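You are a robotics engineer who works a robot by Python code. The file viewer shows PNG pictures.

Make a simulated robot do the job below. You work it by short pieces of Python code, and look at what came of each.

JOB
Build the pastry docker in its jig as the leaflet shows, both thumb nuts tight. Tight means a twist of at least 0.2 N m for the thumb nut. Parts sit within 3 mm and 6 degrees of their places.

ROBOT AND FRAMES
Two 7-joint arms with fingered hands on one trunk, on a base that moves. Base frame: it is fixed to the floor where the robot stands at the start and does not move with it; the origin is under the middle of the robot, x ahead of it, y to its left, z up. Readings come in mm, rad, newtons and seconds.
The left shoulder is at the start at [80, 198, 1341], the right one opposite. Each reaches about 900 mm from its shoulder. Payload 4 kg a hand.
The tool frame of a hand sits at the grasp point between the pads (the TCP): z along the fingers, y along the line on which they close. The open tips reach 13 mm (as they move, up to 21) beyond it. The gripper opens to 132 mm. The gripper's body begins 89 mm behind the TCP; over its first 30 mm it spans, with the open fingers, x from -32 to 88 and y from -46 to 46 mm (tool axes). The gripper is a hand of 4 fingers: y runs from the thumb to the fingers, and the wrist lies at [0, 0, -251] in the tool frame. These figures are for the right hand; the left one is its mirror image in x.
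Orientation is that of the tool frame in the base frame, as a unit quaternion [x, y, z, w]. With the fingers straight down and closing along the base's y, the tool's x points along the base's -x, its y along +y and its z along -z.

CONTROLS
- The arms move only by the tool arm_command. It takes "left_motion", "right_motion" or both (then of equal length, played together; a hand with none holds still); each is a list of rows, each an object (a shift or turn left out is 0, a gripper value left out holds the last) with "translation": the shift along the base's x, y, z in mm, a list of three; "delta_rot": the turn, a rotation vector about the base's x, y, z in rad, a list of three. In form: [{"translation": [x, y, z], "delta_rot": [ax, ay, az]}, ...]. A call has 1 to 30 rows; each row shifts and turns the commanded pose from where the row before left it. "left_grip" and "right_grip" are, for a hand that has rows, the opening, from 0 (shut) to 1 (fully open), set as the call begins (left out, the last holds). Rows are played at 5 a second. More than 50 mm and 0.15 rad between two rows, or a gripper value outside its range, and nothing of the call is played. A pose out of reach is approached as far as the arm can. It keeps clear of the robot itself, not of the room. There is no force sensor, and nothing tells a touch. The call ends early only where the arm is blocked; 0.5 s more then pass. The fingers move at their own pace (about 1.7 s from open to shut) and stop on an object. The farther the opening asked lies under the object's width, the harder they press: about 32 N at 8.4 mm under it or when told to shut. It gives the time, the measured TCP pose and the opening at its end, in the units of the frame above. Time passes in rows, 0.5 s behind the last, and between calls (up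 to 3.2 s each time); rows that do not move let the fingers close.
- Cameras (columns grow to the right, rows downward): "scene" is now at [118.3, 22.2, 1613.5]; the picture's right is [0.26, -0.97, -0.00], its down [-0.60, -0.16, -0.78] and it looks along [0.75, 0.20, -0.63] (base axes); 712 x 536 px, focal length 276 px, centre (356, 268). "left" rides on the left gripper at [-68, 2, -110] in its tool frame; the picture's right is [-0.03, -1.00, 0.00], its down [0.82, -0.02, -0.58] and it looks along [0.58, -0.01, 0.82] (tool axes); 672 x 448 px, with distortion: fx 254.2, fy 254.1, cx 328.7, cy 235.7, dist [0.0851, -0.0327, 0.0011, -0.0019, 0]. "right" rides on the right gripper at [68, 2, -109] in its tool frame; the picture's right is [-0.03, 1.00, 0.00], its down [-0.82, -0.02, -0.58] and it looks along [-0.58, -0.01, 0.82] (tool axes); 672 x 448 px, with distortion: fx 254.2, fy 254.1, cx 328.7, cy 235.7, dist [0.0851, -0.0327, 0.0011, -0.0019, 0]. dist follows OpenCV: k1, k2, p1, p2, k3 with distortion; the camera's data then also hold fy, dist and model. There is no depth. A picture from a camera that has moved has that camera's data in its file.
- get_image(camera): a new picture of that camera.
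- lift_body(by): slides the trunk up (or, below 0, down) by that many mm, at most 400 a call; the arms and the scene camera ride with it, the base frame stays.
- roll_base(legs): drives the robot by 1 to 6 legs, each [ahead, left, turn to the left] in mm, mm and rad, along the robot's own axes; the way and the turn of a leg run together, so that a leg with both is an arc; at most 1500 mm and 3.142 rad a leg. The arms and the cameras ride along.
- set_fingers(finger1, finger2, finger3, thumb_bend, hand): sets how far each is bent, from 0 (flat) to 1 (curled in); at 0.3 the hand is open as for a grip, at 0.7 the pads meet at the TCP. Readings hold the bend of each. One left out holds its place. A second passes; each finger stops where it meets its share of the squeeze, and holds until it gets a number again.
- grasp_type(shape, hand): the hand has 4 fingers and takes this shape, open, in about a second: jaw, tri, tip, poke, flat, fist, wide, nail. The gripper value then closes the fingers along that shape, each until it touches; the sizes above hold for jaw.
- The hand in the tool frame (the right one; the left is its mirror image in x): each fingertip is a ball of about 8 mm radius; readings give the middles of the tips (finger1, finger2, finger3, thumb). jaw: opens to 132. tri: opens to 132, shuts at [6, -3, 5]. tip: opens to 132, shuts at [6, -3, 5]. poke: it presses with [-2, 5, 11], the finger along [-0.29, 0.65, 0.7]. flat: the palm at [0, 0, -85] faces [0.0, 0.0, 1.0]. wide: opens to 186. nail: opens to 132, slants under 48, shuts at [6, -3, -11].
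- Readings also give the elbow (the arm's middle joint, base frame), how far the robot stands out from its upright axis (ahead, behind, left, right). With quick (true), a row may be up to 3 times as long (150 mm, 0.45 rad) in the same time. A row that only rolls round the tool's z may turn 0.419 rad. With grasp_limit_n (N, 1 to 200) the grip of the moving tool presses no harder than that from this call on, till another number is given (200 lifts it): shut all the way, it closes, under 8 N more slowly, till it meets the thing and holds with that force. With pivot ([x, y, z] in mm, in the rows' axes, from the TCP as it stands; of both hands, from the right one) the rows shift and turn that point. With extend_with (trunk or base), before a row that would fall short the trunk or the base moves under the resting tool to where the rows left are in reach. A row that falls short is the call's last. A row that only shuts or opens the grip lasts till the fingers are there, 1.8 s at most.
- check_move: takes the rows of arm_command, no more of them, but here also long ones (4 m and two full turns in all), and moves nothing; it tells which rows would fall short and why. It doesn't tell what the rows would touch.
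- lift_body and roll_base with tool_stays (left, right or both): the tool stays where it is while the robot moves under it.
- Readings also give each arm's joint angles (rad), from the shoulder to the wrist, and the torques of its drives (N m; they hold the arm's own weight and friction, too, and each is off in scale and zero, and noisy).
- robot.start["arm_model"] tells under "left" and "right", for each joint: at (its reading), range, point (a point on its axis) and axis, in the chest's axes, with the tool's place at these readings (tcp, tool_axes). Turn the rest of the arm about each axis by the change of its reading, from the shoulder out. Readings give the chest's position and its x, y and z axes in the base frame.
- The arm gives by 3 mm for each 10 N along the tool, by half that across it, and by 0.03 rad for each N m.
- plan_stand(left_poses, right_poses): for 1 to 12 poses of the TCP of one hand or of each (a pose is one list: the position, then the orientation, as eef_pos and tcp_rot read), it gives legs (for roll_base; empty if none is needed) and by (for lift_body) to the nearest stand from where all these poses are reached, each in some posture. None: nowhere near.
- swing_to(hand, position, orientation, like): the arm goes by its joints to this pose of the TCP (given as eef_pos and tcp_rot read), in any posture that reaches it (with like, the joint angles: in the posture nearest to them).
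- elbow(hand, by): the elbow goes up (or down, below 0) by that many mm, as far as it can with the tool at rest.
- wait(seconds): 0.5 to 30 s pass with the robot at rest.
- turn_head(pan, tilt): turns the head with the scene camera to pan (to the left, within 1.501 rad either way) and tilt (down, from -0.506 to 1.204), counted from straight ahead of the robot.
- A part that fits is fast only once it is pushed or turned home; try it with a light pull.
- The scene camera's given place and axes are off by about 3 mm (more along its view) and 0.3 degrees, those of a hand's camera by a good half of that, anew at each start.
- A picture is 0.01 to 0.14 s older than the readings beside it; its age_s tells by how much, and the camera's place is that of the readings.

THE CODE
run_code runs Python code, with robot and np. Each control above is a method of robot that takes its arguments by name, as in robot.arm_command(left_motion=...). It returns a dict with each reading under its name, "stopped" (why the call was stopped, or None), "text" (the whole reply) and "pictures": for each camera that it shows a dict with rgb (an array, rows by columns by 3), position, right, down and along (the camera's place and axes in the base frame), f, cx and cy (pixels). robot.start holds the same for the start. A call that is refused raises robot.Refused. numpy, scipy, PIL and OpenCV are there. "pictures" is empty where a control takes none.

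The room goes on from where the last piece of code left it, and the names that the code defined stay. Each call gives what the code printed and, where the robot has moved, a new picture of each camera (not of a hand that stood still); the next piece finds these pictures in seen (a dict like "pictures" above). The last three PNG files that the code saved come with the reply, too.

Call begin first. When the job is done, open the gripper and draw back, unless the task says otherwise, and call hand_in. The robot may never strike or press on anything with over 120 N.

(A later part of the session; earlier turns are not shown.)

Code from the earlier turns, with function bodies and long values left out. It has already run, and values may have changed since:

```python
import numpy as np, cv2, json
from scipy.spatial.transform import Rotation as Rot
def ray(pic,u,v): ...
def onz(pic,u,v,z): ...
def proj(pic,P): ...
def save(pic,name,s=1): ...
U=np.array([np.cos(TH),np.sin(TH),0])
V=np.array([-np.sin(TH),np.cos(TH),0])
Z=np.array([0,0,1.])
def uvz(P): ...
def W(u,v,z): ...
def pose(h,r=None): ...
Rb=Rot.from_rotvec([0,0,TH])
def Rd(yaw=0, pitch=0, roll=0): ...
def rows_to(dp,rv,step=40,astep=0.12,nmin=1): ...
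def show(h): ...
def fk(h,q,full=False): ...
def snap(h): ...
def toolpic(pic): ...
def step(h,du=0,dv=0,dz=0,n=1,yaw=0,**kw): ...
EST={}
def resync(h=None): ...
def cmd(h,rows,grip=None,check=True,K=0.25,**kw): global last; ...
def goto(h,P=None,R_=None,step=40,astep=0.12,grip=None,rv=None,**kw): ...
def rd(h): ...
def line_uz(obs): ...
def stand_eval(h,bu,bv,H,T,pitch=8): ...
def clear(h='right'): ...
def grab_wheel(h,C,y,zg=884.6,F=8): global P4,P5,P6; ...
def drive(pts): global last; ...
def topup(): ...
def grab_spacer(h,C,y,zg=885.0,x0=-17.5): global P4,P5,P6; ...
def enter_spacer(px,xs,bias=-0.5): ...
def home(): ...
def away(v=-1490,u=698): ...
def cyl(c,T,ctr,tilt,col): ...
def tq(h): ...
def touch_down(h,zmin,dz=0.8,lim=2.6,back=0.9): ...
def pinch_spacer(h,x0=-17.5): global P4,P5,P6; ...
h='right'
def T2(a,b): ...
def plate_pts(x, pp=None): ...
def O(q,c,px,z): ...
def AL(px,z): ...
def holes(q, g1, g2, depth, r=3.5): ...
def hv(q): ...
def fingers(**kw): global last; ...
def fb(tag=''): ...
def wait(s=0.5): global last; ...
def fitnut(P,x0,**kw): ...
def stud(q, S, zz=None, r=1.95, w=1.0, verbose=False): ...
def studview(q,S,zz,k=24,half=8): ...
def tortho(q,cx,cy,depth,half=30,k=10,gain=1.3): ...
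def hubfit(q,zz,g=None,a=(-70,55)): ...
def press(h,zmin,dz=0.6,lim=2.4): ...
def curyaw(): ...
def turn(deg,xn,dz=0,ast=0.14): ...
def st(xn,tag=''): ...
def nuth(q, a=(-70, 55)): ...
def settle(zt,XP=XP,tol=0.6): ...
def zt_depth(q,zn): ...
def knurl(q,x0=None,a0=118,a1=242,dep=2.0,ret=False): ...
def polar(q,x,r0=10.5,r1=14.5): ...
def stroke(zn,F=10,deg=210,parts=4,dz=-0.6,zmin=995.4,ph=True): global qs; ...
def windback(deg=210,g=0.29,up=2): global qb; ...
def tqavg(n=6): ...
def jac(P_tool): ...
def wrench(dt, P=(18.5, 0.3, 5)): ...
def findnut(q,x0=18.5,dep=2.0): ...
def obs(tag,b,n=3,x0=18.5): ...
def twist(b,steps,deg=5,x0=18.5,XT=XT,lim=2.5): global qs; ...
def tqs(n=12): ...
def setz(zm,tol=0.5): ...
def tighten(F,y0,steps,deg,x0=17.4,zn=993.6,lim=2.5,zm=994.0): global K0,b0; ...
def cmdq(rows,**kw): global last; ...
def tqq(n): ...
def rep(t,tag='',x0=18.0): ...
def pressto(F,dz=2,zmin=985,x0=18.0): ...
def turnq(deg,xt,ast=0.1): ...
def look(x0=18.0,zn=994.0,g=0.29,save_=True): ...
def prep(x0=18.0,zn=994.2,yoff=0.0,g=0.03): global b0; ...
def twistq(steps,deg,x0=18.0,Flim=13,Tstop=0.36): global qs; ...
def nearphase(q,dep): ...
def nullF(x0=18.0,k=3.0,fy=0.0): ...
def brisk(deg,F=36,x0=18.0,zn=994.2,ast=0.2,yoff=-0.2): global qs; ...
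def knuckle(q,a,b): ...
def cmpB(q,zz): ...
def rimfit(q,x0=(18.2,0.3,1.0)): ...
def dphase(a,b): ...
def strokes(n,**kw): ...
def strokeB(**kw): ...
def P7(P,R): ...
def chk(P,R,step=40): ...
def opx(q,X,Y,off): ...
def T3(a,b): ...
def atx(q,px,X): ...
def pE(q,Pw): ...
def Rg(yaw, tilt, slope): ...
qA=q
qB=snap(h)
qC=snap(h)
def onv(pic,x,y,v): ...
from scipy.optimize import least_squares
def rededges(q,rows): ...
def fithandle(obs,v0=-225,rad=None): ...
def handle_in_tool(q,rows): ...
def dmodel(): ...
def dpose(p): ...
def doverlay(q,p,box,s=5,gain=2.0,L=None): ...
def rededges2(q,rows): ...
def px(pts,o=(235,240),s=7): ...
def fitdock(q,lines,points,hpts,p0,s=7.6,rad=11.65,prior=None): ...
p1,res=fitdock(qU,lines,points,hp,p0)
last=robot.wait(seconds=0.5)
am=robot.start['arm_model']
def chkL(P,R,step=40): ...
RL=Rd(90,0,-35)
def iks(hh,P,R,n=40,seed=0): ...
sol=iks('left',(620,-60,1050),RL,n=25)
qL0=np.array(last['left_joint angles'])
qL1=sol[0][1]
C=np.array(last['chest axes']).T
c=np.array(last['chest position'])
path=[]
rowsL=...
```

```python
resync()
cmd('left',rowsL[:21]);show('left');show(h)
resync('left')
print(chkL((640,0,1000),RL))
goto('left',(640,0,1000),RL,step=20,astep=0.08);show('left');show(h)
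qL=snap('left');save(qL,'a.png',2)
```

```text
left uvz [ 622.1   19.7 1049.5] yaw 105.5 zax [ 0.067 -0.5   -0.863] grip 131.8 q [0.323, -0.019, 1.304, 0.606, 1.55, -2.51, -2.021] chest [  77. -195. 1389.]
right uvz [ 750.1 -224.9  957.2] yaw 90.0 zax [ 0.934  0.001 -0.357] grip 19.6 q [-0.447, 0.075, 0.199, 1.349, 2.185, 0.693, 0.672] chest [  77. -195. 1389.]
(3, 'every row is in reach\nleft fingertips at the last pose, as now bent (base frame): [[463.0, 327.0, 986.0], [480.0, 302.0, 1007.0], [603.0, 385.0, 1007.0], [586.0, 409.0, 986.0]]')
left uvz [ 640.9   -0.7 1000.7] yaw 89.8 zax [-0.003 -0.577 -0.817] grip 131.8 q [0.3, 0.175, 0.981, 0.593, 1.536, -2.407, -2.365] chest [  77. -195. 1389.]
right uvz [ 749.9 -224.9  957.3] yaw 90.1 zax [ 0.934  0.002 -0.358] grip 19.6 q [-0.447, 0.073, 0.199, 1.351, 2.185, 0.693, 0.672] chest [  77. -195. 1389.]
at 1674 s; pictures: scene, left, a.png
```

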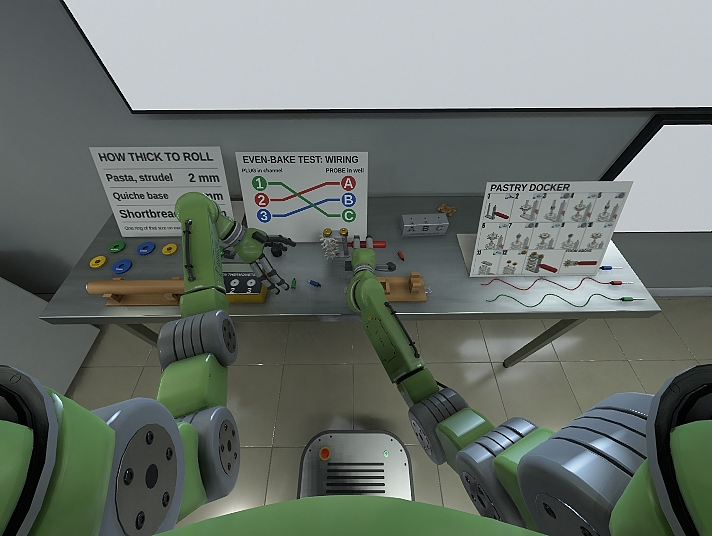

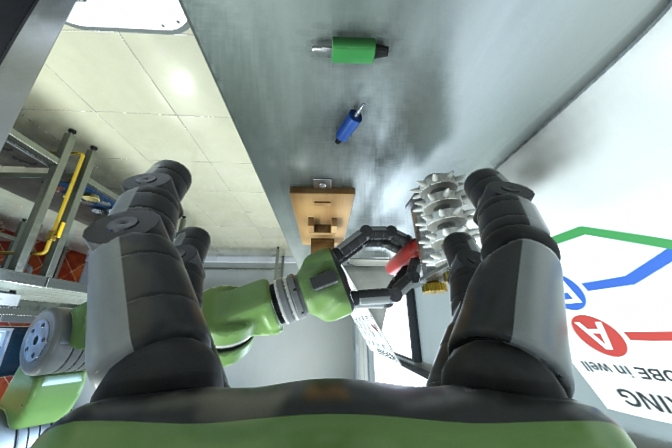

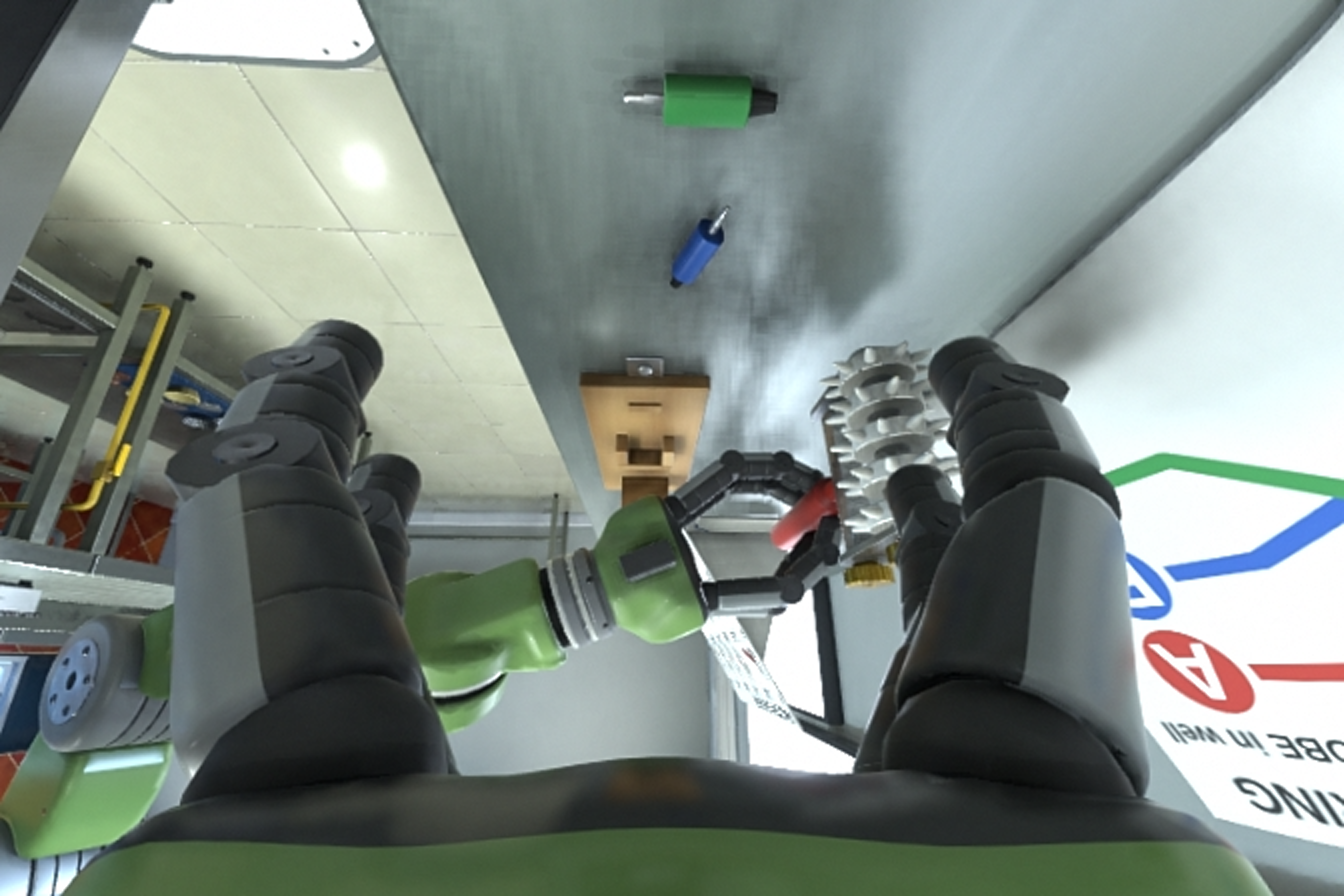

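```python
pD=p1.copy()
def handfor(P,Rw=None,p=None):
    t,Rr=dpose(pD if p is None else p);Rw=Rb if Rw is None else Rw
    Rt_=Rw*Rr.inv();return uvz(W(*P)-Rt_.apply(t)),Rt_
def dockworld(p=None):
    t,Rr=dpose(pD if p is None else p);P,Rt_=pose(h);return uvz(P+Rt_.apply(t)),np.degrees((Rb.inv()*Rt_*Rr).as_rotvec())
print(dockworld())
resync(h)
P_,R_=handfor((752,-185,975));goto(h,P_,R_,step=10,astep=0.03)
P_,R_=handfor((635,-250,975));print(P_,chk(P_,R_));goto(h,P_,R_,step=12,astep=0.03)
show(h);clear();print(dockworld())
print(chkL((637,-120,940),RL))
goto('left',(637,-120,940),RL,step=15);show('left')
qL=snap('left');save(qL,'a.png',2)
q=snap(h);save(q,'b.png',2)
```

```text
(array([ 760.424, -166.695,  951.593]), array([-3.222,  2.917, -5.058]))
[ 629.433 -309.146  976.992] every row is in reach
right fingertips at the last pose, as now bent (base frame): [[705.0, 83.0, 959.0], [683.0, 111.0, 960.0], [692.0, 116.0, 990.0], [714.0, 88.0, 991.0]]
right uvz [ 628.9 -310.1  976.1] yaw 95.1 zax [ 0.946  0.102 -0.307] grip 19.6 q [-0.257, -0.459, 0.323, 1.789, 2.683, 0.478, 0.29] chest [  75. -195. 1389.]
pitch 4.6 leaflet gap 411 panel gap 641 wrist [ 390. -335. 1053.] elbow [  92. -410. 1064.]
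(array([ 634.528, -250.944,  974.136]), array([ 0.027, -0.005, -0.085]))
(4, 'every row is in reach\nleft fingertips at the last pose, as now bent (base frame): [[528.0, 226.0, 926.0], [544.0, 201.0, 947.0], [667.0, 284.0, 947.0], [651.0, 308.0, 926.0]]')
left uvz [ 637.8 -119.1  939.5] yaw 89.7 zax [-0.001 -0.574 -0.819] grip 131.8 q [0.063, 0.101, 0.838, 0.737, 1.323, -2.077, -2.424] chest [  75. -196. 1389.]
at 1682 s; pictures: scene, right, left, a.png, b.png
```

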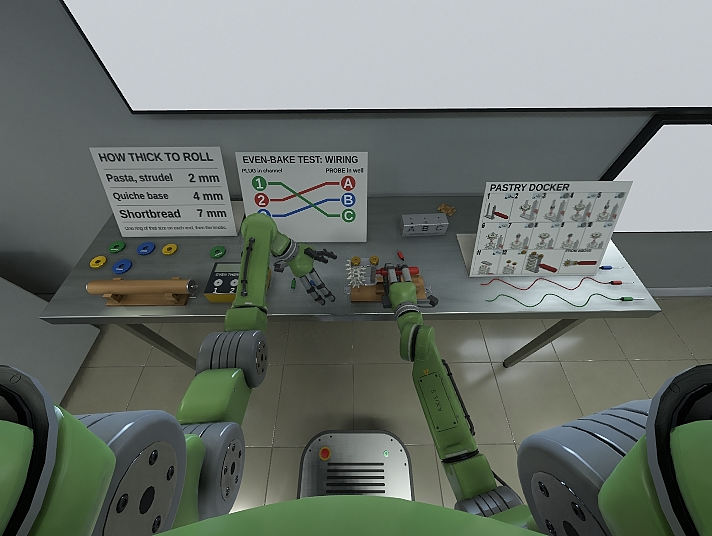

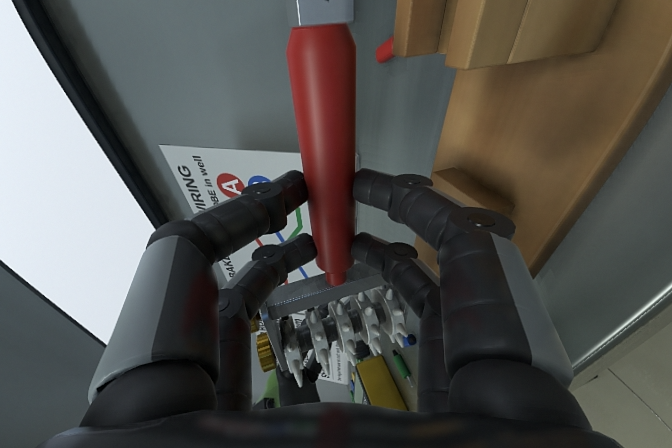

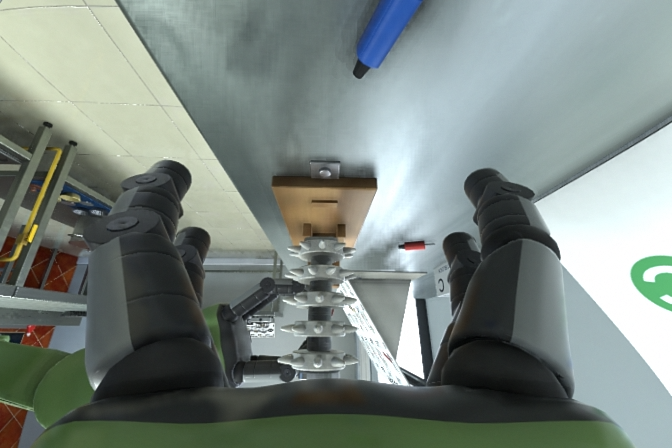

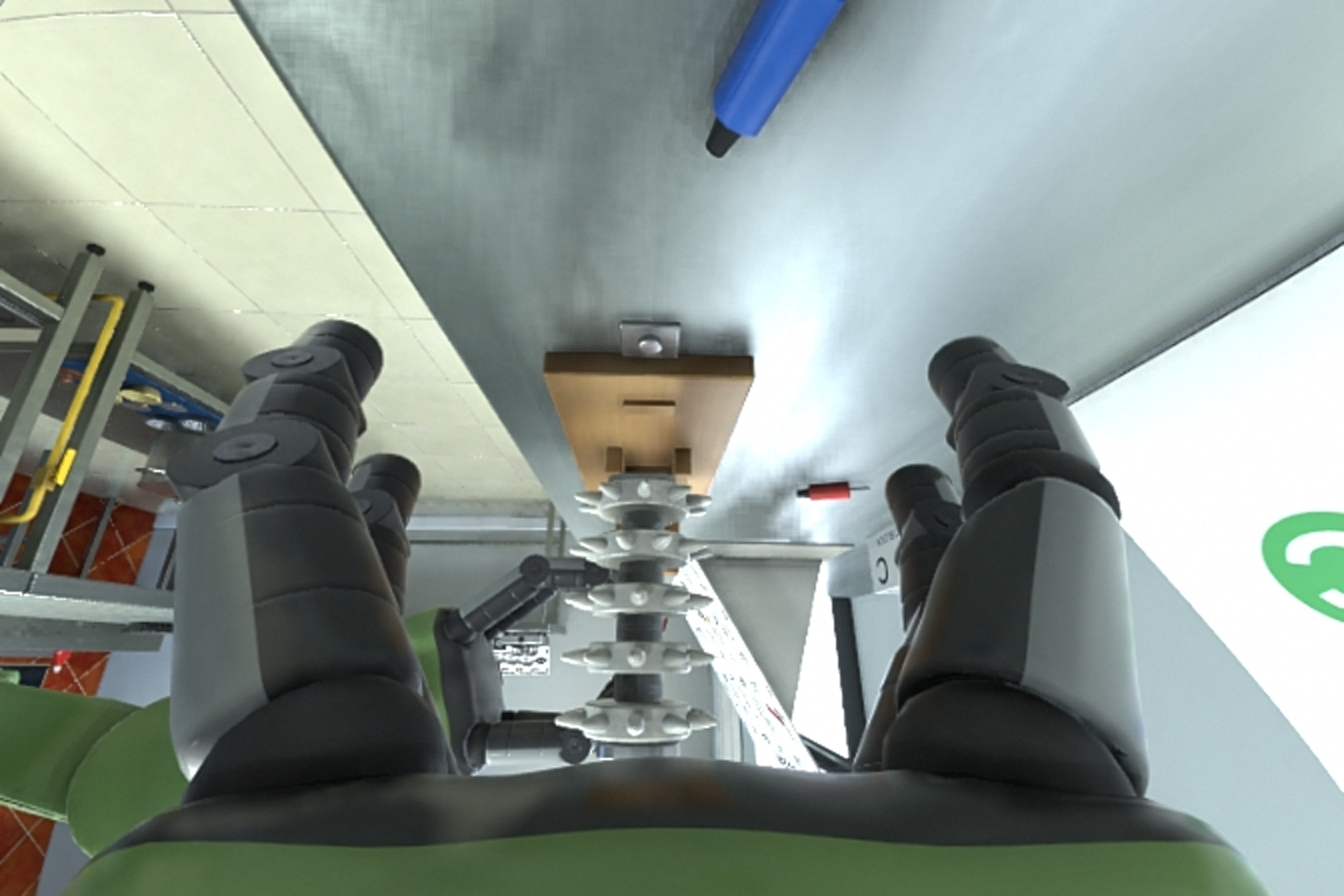

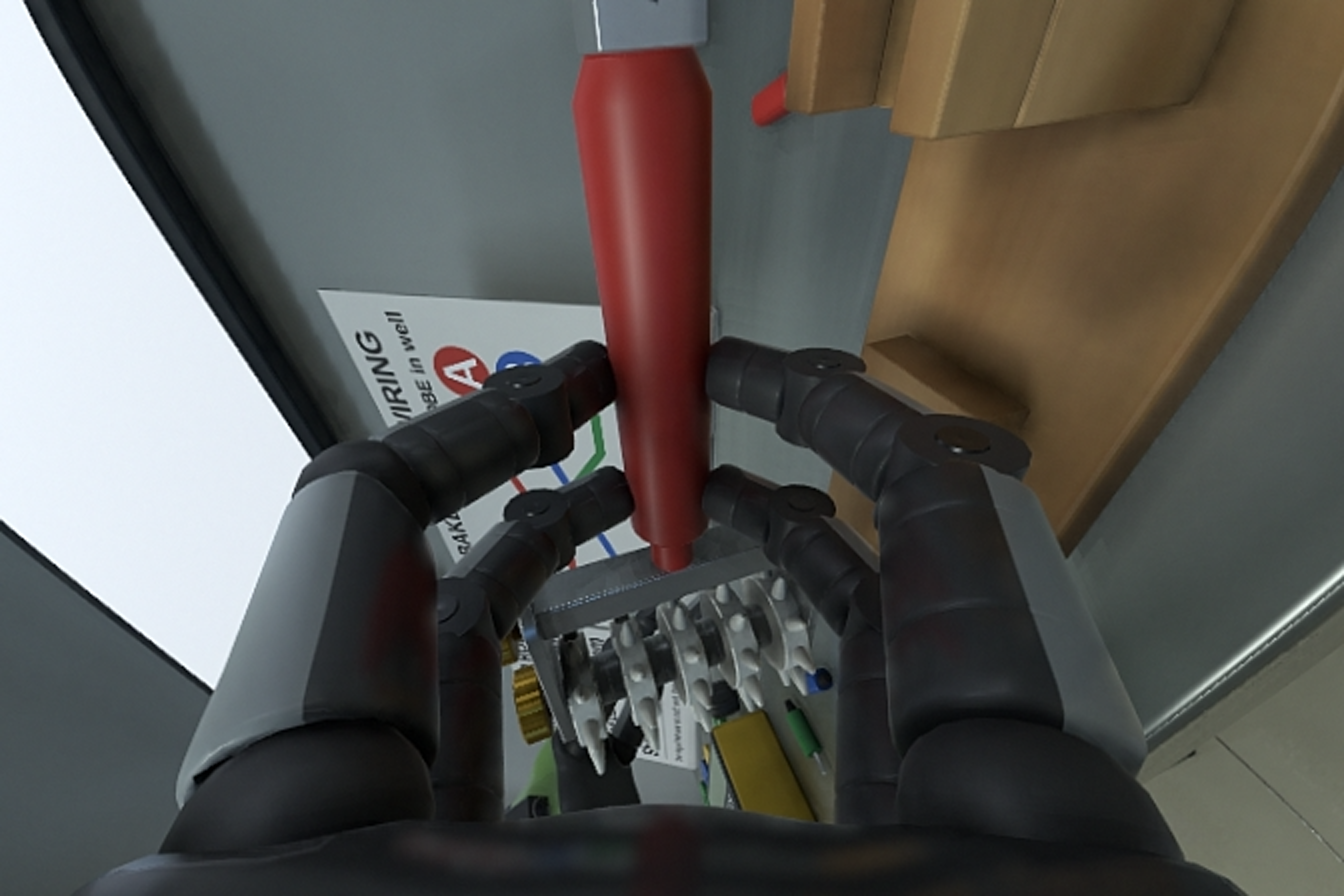

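```python
def planeimg(pic,O,A,B,ra,rb,s=6,gain=1.2,grid=10):
    # plane points O+a*A+b*B (uvz); a to the right, b upward
    a=ra[0]+(np.arange(int(abs(ra[1]-ra[0])*s))+.5)/s*np.sign(ra[1]-ra[0]);b=rb[1]-(np.arange(int((rb[1]-rb[0])*s))+.5)/s
    aa,bb=np.meshgrid(a,b);P=np.array(O,float)+aa[...,None]*np.array(A,float)+bb[...,None]*np.array(B,float)
    Pw=P[...,0:1]*U+P[...,1:2]*V+P[...,2:3]*Z
    m=proj(pic,Pw.reshape(-1,3)).reshape(len(b),len(a),2).astype(np.float32)
    o=np.clip(cv2.remap(pic['rgb'],m[...,0],m[...,1],cv2.INTER_CUBIC)*gain,0,255).astype(np.uint8).copy()
    for x in np.arange(np.ceil(min(ra)/grid)*grid,max(ra),grid):
        xx=int(abs(x-ra[0])*s);cv2.line(o,(xx,0),(xx,10),(255,255,0),1);cv2.putText(o,str(int(x)),(xx-14,22),0,0.4,(255,255,0),1)
    for y in np.arange(np.ceil(rb[0]/grid)*grid,rb[1],grid):
        yy=int((rb[1]-y)*s);cv2.line(o,(0,yy),(10,yy),(255,255,0),1);cv2.putText(o,str(int(y)),(12,yy+4),0,0.4,(255,255,0),1)
    return o
o1=planeimg(qL,(0,-200,0),(1,0,0),(0,0,1),(585,685),(860,1030),s=6)
o2=planeimg(qL,(0,-266,0),(1,0,0),(0,0,1),(585,685),(860,1030),s=6)
for o in (o1,o2): cv2.line(o,(300,30),(300,1020),(0,255,255),1)
save(np.hstack([o1,o2]),'a.png')
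im,raw=doverlay(q,p1,(235,425,240,400),s=7);save(im,'b.png')
```

```text
at 1682 s; pictures: a.png, b.png
```

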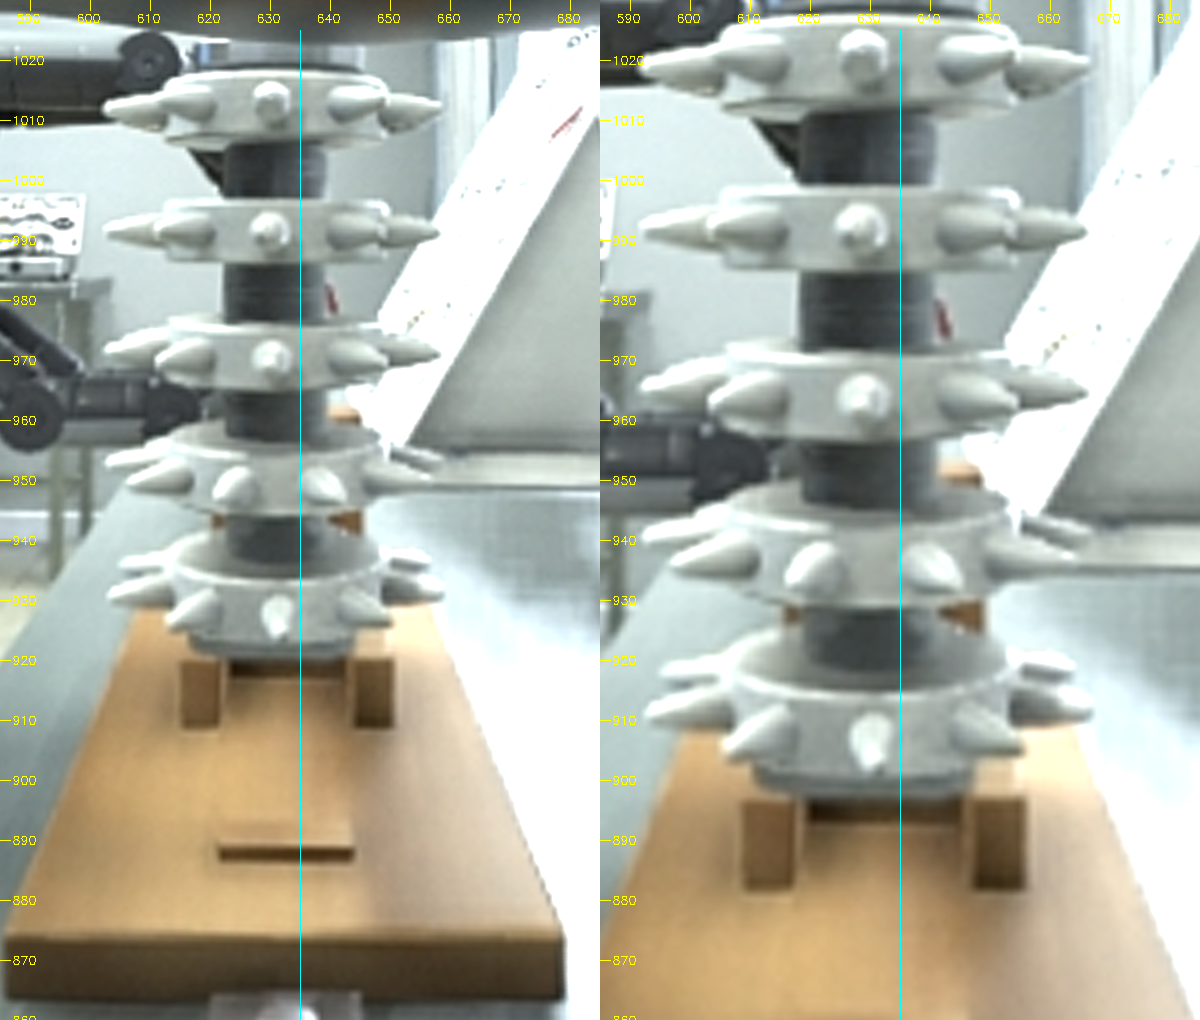

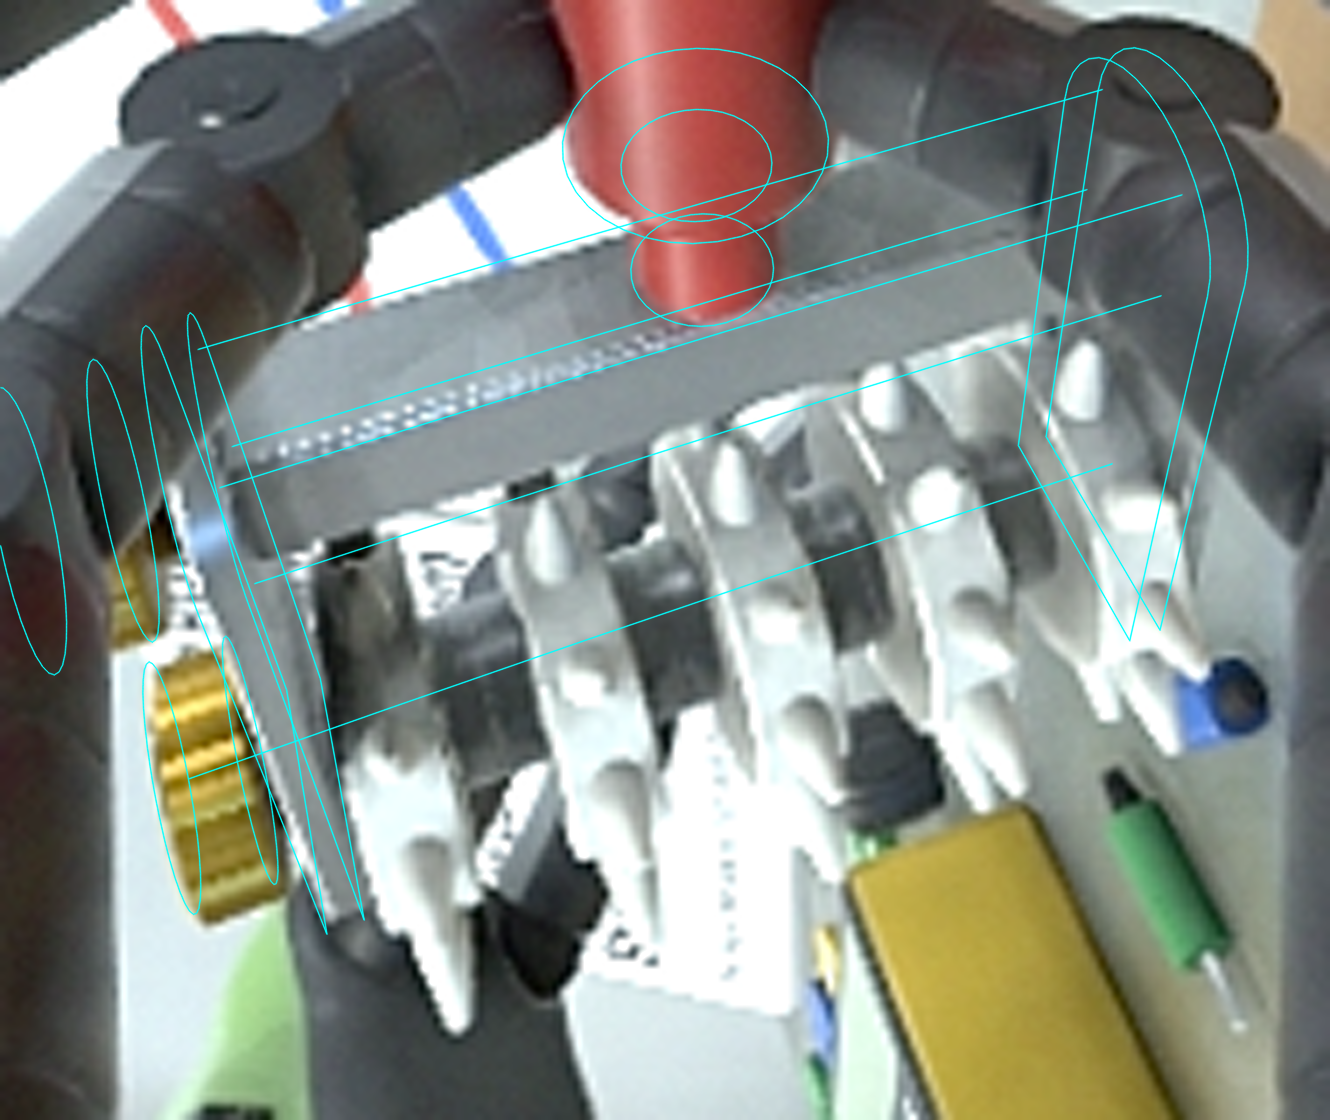

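```python
step(h,du=1.3,dv=-2,dz=-16,n=3,K=0);rd(h)
step(h,dz=-10,n=2,K=0);rd(h)
step(h,dz=-7,n=2,K=0);rd(h)
def leftview(va,name='a.png'):
    qL=snap('left')
    o1=planeimg(qL,(0,va,0),(1,0,0),(0,0,1),(585,685),(860,1010),s=6)
    o2=planeimg(qL,(0,-266,0),(1,0,0),(0,0,1),(585,685),(860,1010),s=6)
    for o in (o1,o2): cv2.line(o,(int(47.4*6),30),(int(47.4*6),1020),(0,255,255),1)
    save(np.hstack([o1,o2]),name);return qL
qL=leftview(-202);print(dockworld())
q=snap(h);save(q,'b.png',2)
```

```text
meas [ 630.2 -312.6  960.6] aim [ 630.6 -311.4  960.8] tq [-1.24, 5.04, 8.63, 17.32, -0.21, -1.92, 0.14] w 19.9 tips [15.8, 3.5, 16.5, 4.1, -14.3, 4.8, -17.0, 3.9]
meas [ 630.4 -311.6  951.8] aim [ 630.6 -311.4  950.8] tq [-1.52, 4.84, 7.81, 17.97, -0.15, -1.75, 0.14] w 19.9 tips [15.8, 3.5, 16.5, 4.1, -14.3, 4.8, -17.0, 3.9]
meas [ 631.2 -311.9  945.6] aim [ 630.6 -311.4  943.8] tq [-0.79, 4.63, 7.97, 16.13, -0.15, -1.33, 0.26] w 20.0 tips [15.8, 3.5, 16.5, 4.1, -14.3, 4.8, -17.3, 5.3]
(array([ 637.086, -252.768,  943.388]), array([-0.224, -0.118, -0.339]))
at 1685 s; pictures: scene, right, a.png, b.png
```

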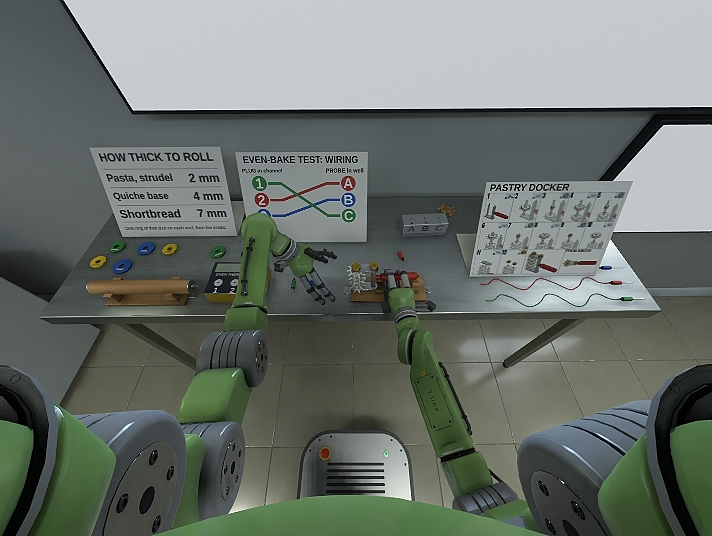

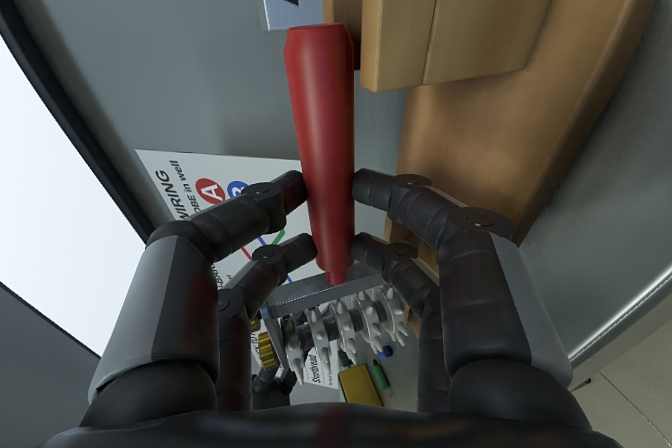

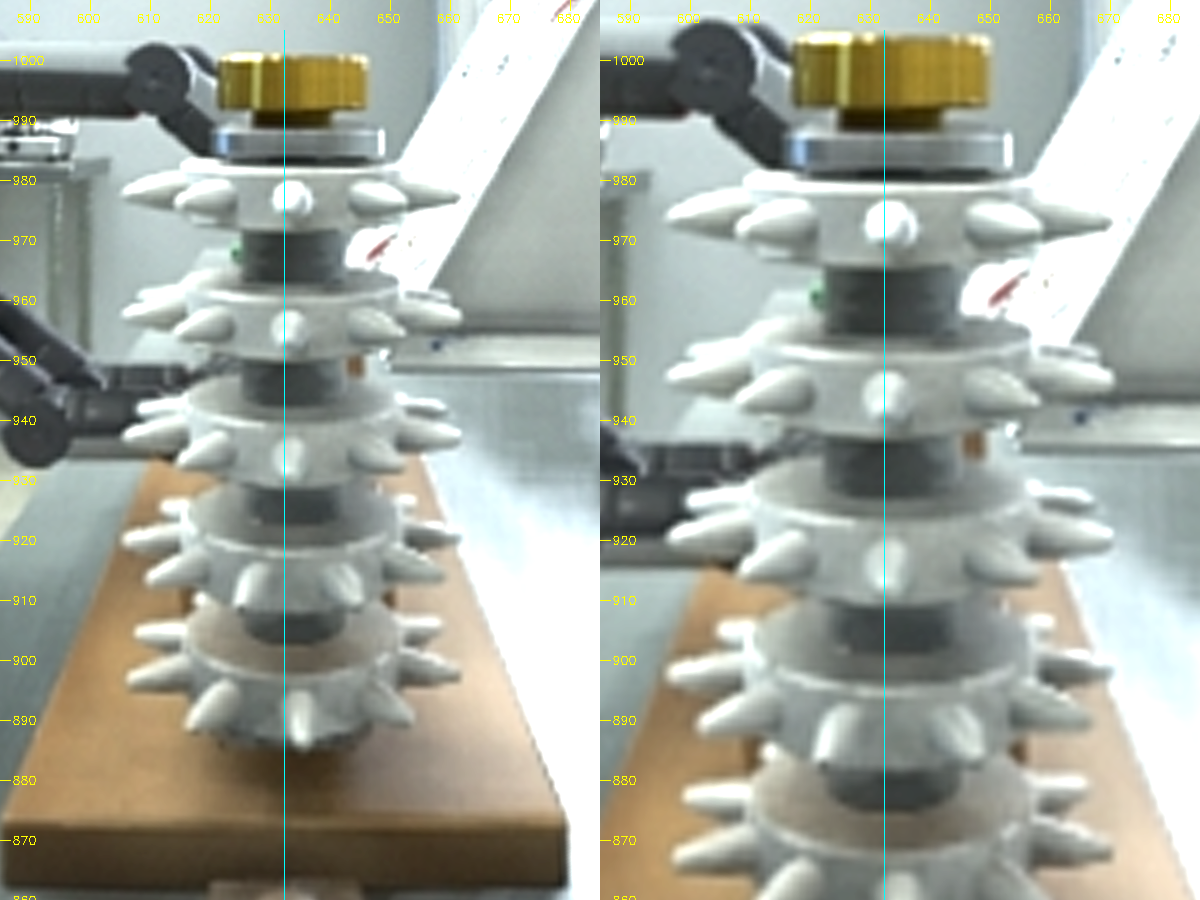

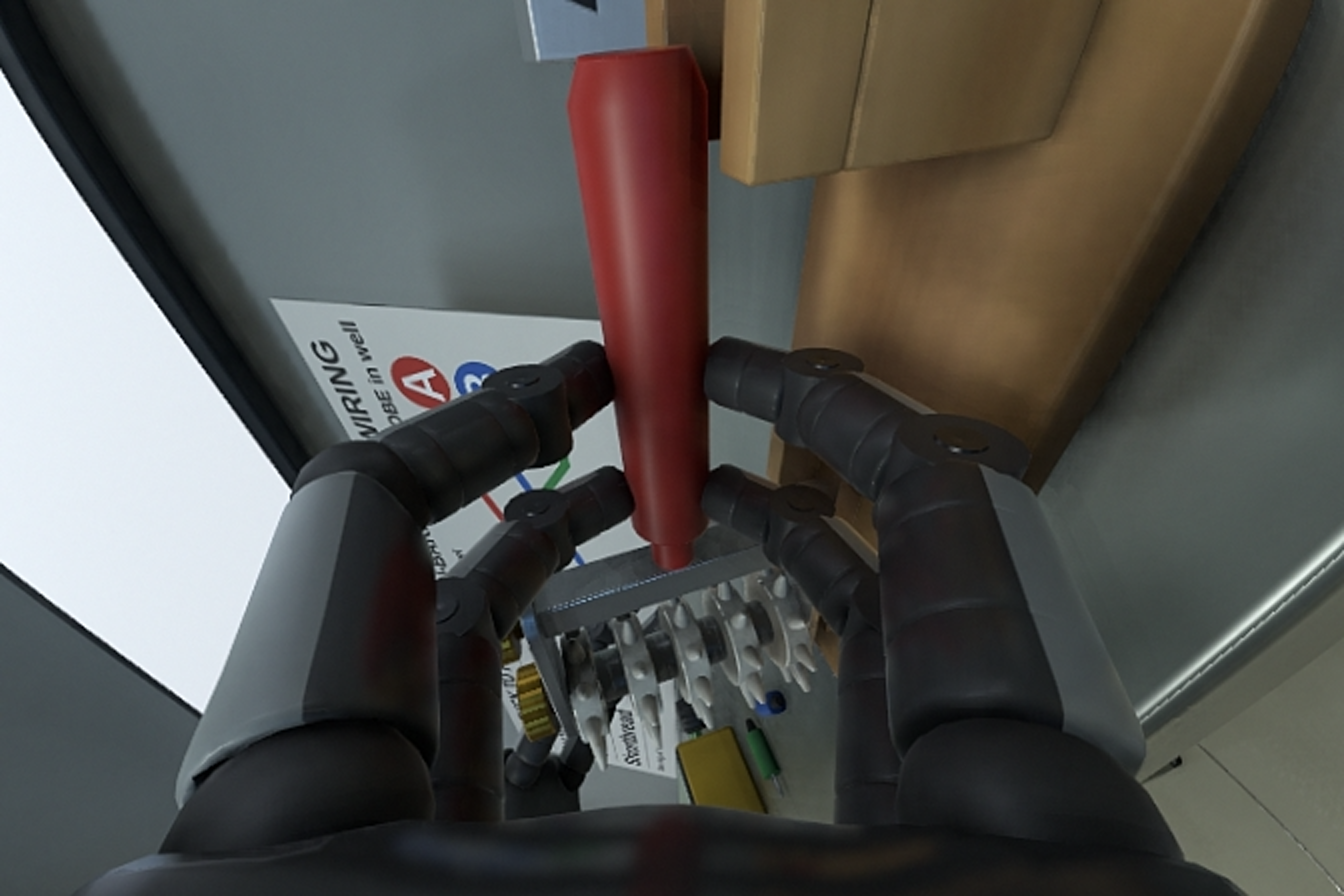

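```python
im=np.clip(255*(q['rgb'][0:130,260:480]/255.*1.8)**0.8,0,255).astype(np.uint8);save(im,'a.png',6)
for v in (-370,-373,-376):
    print(v,onv(q,752/2,185/2,v).round(1),onv(q,722/2,172/2,v).round(1),onv(q,845/2,168/2,v).round(1),onv(q,1052/2,140/2,v).round(1),onv(q,718/2,140/2,v).round(1))
hp=rededges2(q,range(60,165,6));print(fithandle([(q,hp)],v0=-380,rad=11.65),fithandle([(q,hp)],v0=-380,rad=11.5))
print(uvz(q['position']))
```

```text
-370 [ 623.5 -370.   928.8] [ 635.2 -370.   929.2] [ 625.1 -370.   909.9] [ 621.8 -370.   868.5] [ 665.1 -370.   917.3]
-373 [ 611.3 -373.   935. ] [ 621.3 -373.   935.4] [ 612.6 -373.   918.7] [ 609.7 -373.   883. ] [ 647.1 -373.   925.1]
-376 [ 599.  -376.   941.2] [ 607.4 -376.   941.5] [ 600.1 -376.   927.5] [ 597.7 -376.   897.5] [ 629.1 -376.   932.9]
(array([ 649.672, 1326.227,  243.699,  724.119,   11.65 ]), np.float64(0.04712536989746255)) (array([ 746.799, 1613.885,  341.614, 1013.77 ,   11.65 ]), np.float64(0.046513421711070715))
[ 534.421 -391.752  973.852]
at 1685 s; pictures: a.png
```

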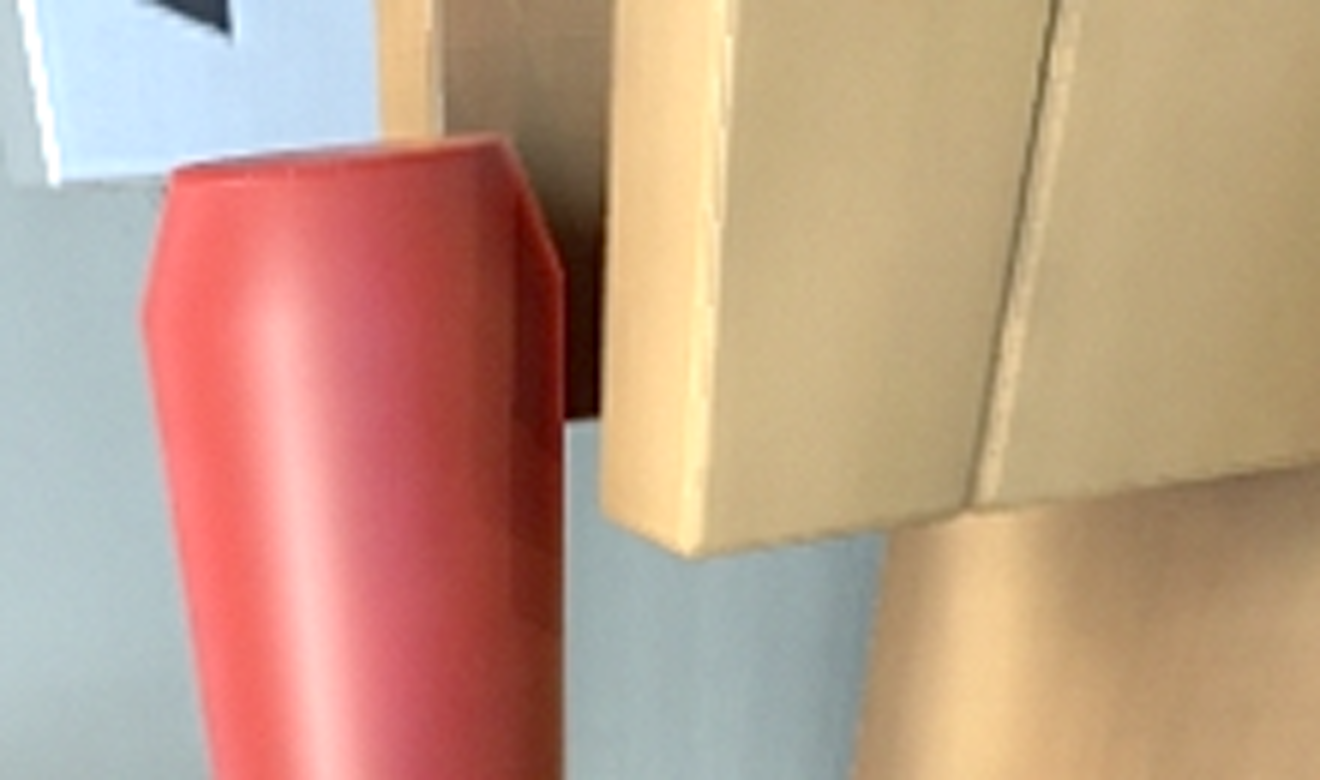

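```python
def fith(q,rows=range(60,165,5),v0=-380,rad=11.65,p0=(634,945,0,0)):
    pts=rededges2(q,rows);r_=[ray(q,x,y) for x,y in pts]
    O=np.array([uvz(a) for a,b in r_]);D=np.array([uvz(b) for a,b in r_])
    def f(p):
        c=np.array([p[0],v0,p[1]]);a=np.array([p[2],1,p[3]]);n=np.cross(D,a);n/=np.linalg.norm(n,axis=1)[:,None]
        return np.abs(((O-c)*n).sum(1))-rad
    r=least_squares(f,p0,loss='soft_l1',f_scale=0.3);return r.x.round(3),np.std(r.fun).round(2)
print(fith(q),fith(q,rad=11.5))
last=robot.wait(seconds=0.5);rd(h)
step(h,dz=3,K=0);rd(h)
q5=snap(h);print(fith(q5))
save(np.hstack([q['rgb'][:,230:430],q5['rgb'][:,230:430]]),'b.png',2)
```

```text
(array([636.286, 944.504,   0.063,  -0.043]), np.float64(0.47)) (array([634.974, 944.877,   0.063,  -0.043]), np.float64(0.46))
meas [ 631.2 -311.9  945.3] aim [ 630.6 -311.4  943.8] tq [-1.24, 4.6, 8.14, 15.57, 0.06, -1.43, 0.33] w 19.6 tips [15.8, 3.5, 16.5, 4.1, -14.3, 4.8, -17.2, 4.2]
meas [ 631.3 -311.5  947.3] aim [ 630.6 -311.4  946.8] tq [-1.29, 4.66, 8.31, 16.76, -0.13, -1.71, 0.17] w 19.6 tips [15.8, 3.5, 16.5, 4.1, -14.3, 4.8, -17.2, 4.2]
(array([635.706, 946.872,   0.064,  -0.03 ]), np.float64(0.79))
at 1686 s; pictures: scene, b.png
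```

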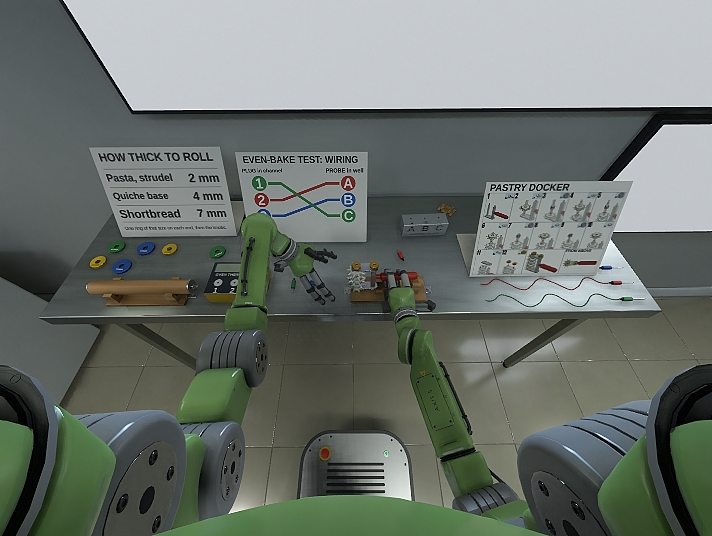

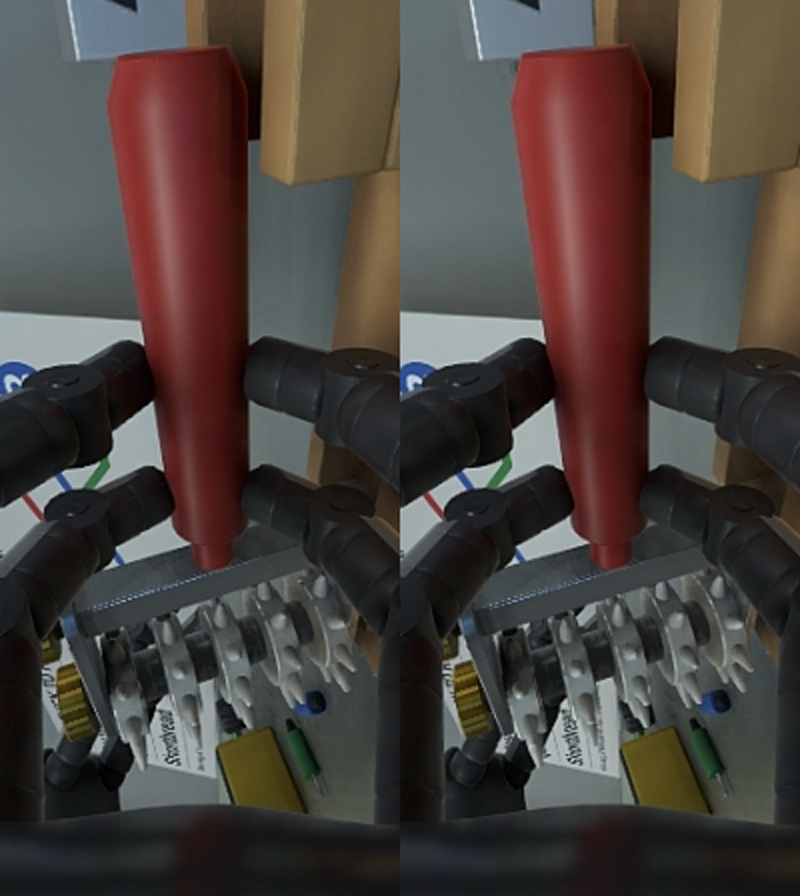

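```python
for z in (935.4,940):
    print(z,uvz(onz(q,260+440/6-0.4,10,z)).round(1),uvz(onz(q,260+378/6-0.4,10,z)).round(1),uvz(onz(q,260+608/6-0.4,40,z)).round(1))
# gradient based handle edges
def gedges(q,rows,p):
    T=toolpic(q);t,Rr=dpose(p);im=cv2.GaussianBlur(q['rgb'].astype(np.float32),(0,0),0.6);out=[]
    red=(im[...,0]+4)/(im.sum(-1)+12)
    for r in rows:
        xs=np.where(red[r,250:420]>0.5)[0]+250
        if len(xs)<10: continue
        for e in (xs[0],xs[-1]):
            g=np.linalg.norm(im[r,e-3:e+6]-im[r,e-5:e+4],axis=1) # centred on e-4..e+4
            k=np.argmax(g[1:-1])+1;d=(g[k-1]-g[k+1])/(2*(g[k-1]-2*g[k]+g[k+1])+1e-9)
            out.append((e-4+k+np.clip(d,-.5,.5),r))
    return out
def fith(q,rows=range(75,165,4),v0=-380,rad=11.65,p0=(634,945,0,0)):
    pts=gedges(q,rows,p1);r_=[ray(q,x,y) for x,y in pts]
    O=np.array([uvz(a) for a,b in r_]);D=np.array([uvz(b) for a,b in r_])
    def f(p):
        c=np.array([p[0],v0,p[1]]);a=np.array([p[2],1,p[3]]);n=np.cross(D,a);n/=np.linalg.norm(n,axis=1)[:,None]
        return np.abs(((O-c)*n).sum(1))-rad
    r=least_squares(f,p0,loss='soft_l1',f_scale=0.2);return r.x.round(3),np.std(r.fun).round(2)
print(fith(q),fith(q5))
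for qq in (qA,qB,qC): print(fith(qq,rows=range(60,160,4),v0=-225,p0=(761,890,0,0.07)))
print(fithandle([(qq,gedges(qq,range(60,160,4),p1)) for qq in (qA,qB,qC)]))
```

```text
935.4 [ 646.9 -390.8  935.4] [ 658.8 -390.9  935.4] [ 622.4 -384.3  935.4]
940 [ 633.4 -390.9  940. ] [ 643.9 -391.   940. ] [ 611.9 -385.2  940. ]
(array([637.193, 944.338,  -0.028,  -0.016]), np.float64(0.03)) (array([636.565, 946.661,  -0.009,  -0.006]), np.float64(0.02))
(array([761.468, 886.287,   0.011,  -0.03 ]), np.float64(0.09))
(array([761.43 , 884.492,   0.002,   0.024]), np.float64(0.15))
(array([761.297, 888.051,   0.013,   0.146]), np.float64(0.13))
(array([761.354, 896.496,   0.006,   0.085,  11.056]), np.float64(0.2178458069630847))
at 1686 s; pictures: none, as the robot has not moved
```

```python
def tweak(du=0,dv=0,dz=0,ru=0,rv=0,rz=0,n=1,**kw):
    rv_=np.radians(ru*U+rv*V+rz*Z)
    return cmd(h,rows_to(W(du,dv,dz),rv_,40,0.12,n),check=False,K=0,**kw)
tweak(du=-3.4,ru=1.2,rz=-1.1,n=2);rd(h)
for i in range(3):
    tweak(dz=-2.3);rd(h)
qL=leftview(-202)
q=snap(h);save(q,'b.png',2);print(fith(q))
```

```text
meas [ 628.6 -311.7  946.4] aim [ 627.2 -311.4  946.8] tq [-1.32, 4.76, 8.62, 17.52, -0.18, -1.81, 0.24] w 19.7 tips [15.8, 3.5, 16.5, 4.1, -14.3, 4.8, -17.2, 4.2]
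meas [ 625.6 -309.7  947.3] aim [ 627.2 -311.4  944.5] tq [-0.41, 2.97, 6.04, 10.28, -0.14, -0.5, -0.09] w 15.0 tips [4.3, -1.4, 2.1, -3.4, -5.4, 1.2, -7.1, 1.0]
meas [ 627.3 -311.1  942.6] aim [ 627.2 -311.4  942.2] tq [-1.23, 2.84, 6.47, 12.6, -0.29, -0.81, -0.19] w 0.0 tips [5.1, 5.2, 6.1, 5.3, -4.9, 5.3, -5.6, 5.5]
meas [ 626.6 -310.6  938.9] aim [ 627.2 -311.4  939.9] tq [-1.18, 3.41, 5.7, 12.93, -0.45, -0.83, -0.07] w 0.0 tips [5.1, 5.2, 5.1, 4.8, -3.7, 5.5, -5.2, 5.4]
(array([518.365, 957.268,   3.268,   5.619]), np.float64(0.02))
at 1689 s; pictures: scene, right, a.png, b.png
```

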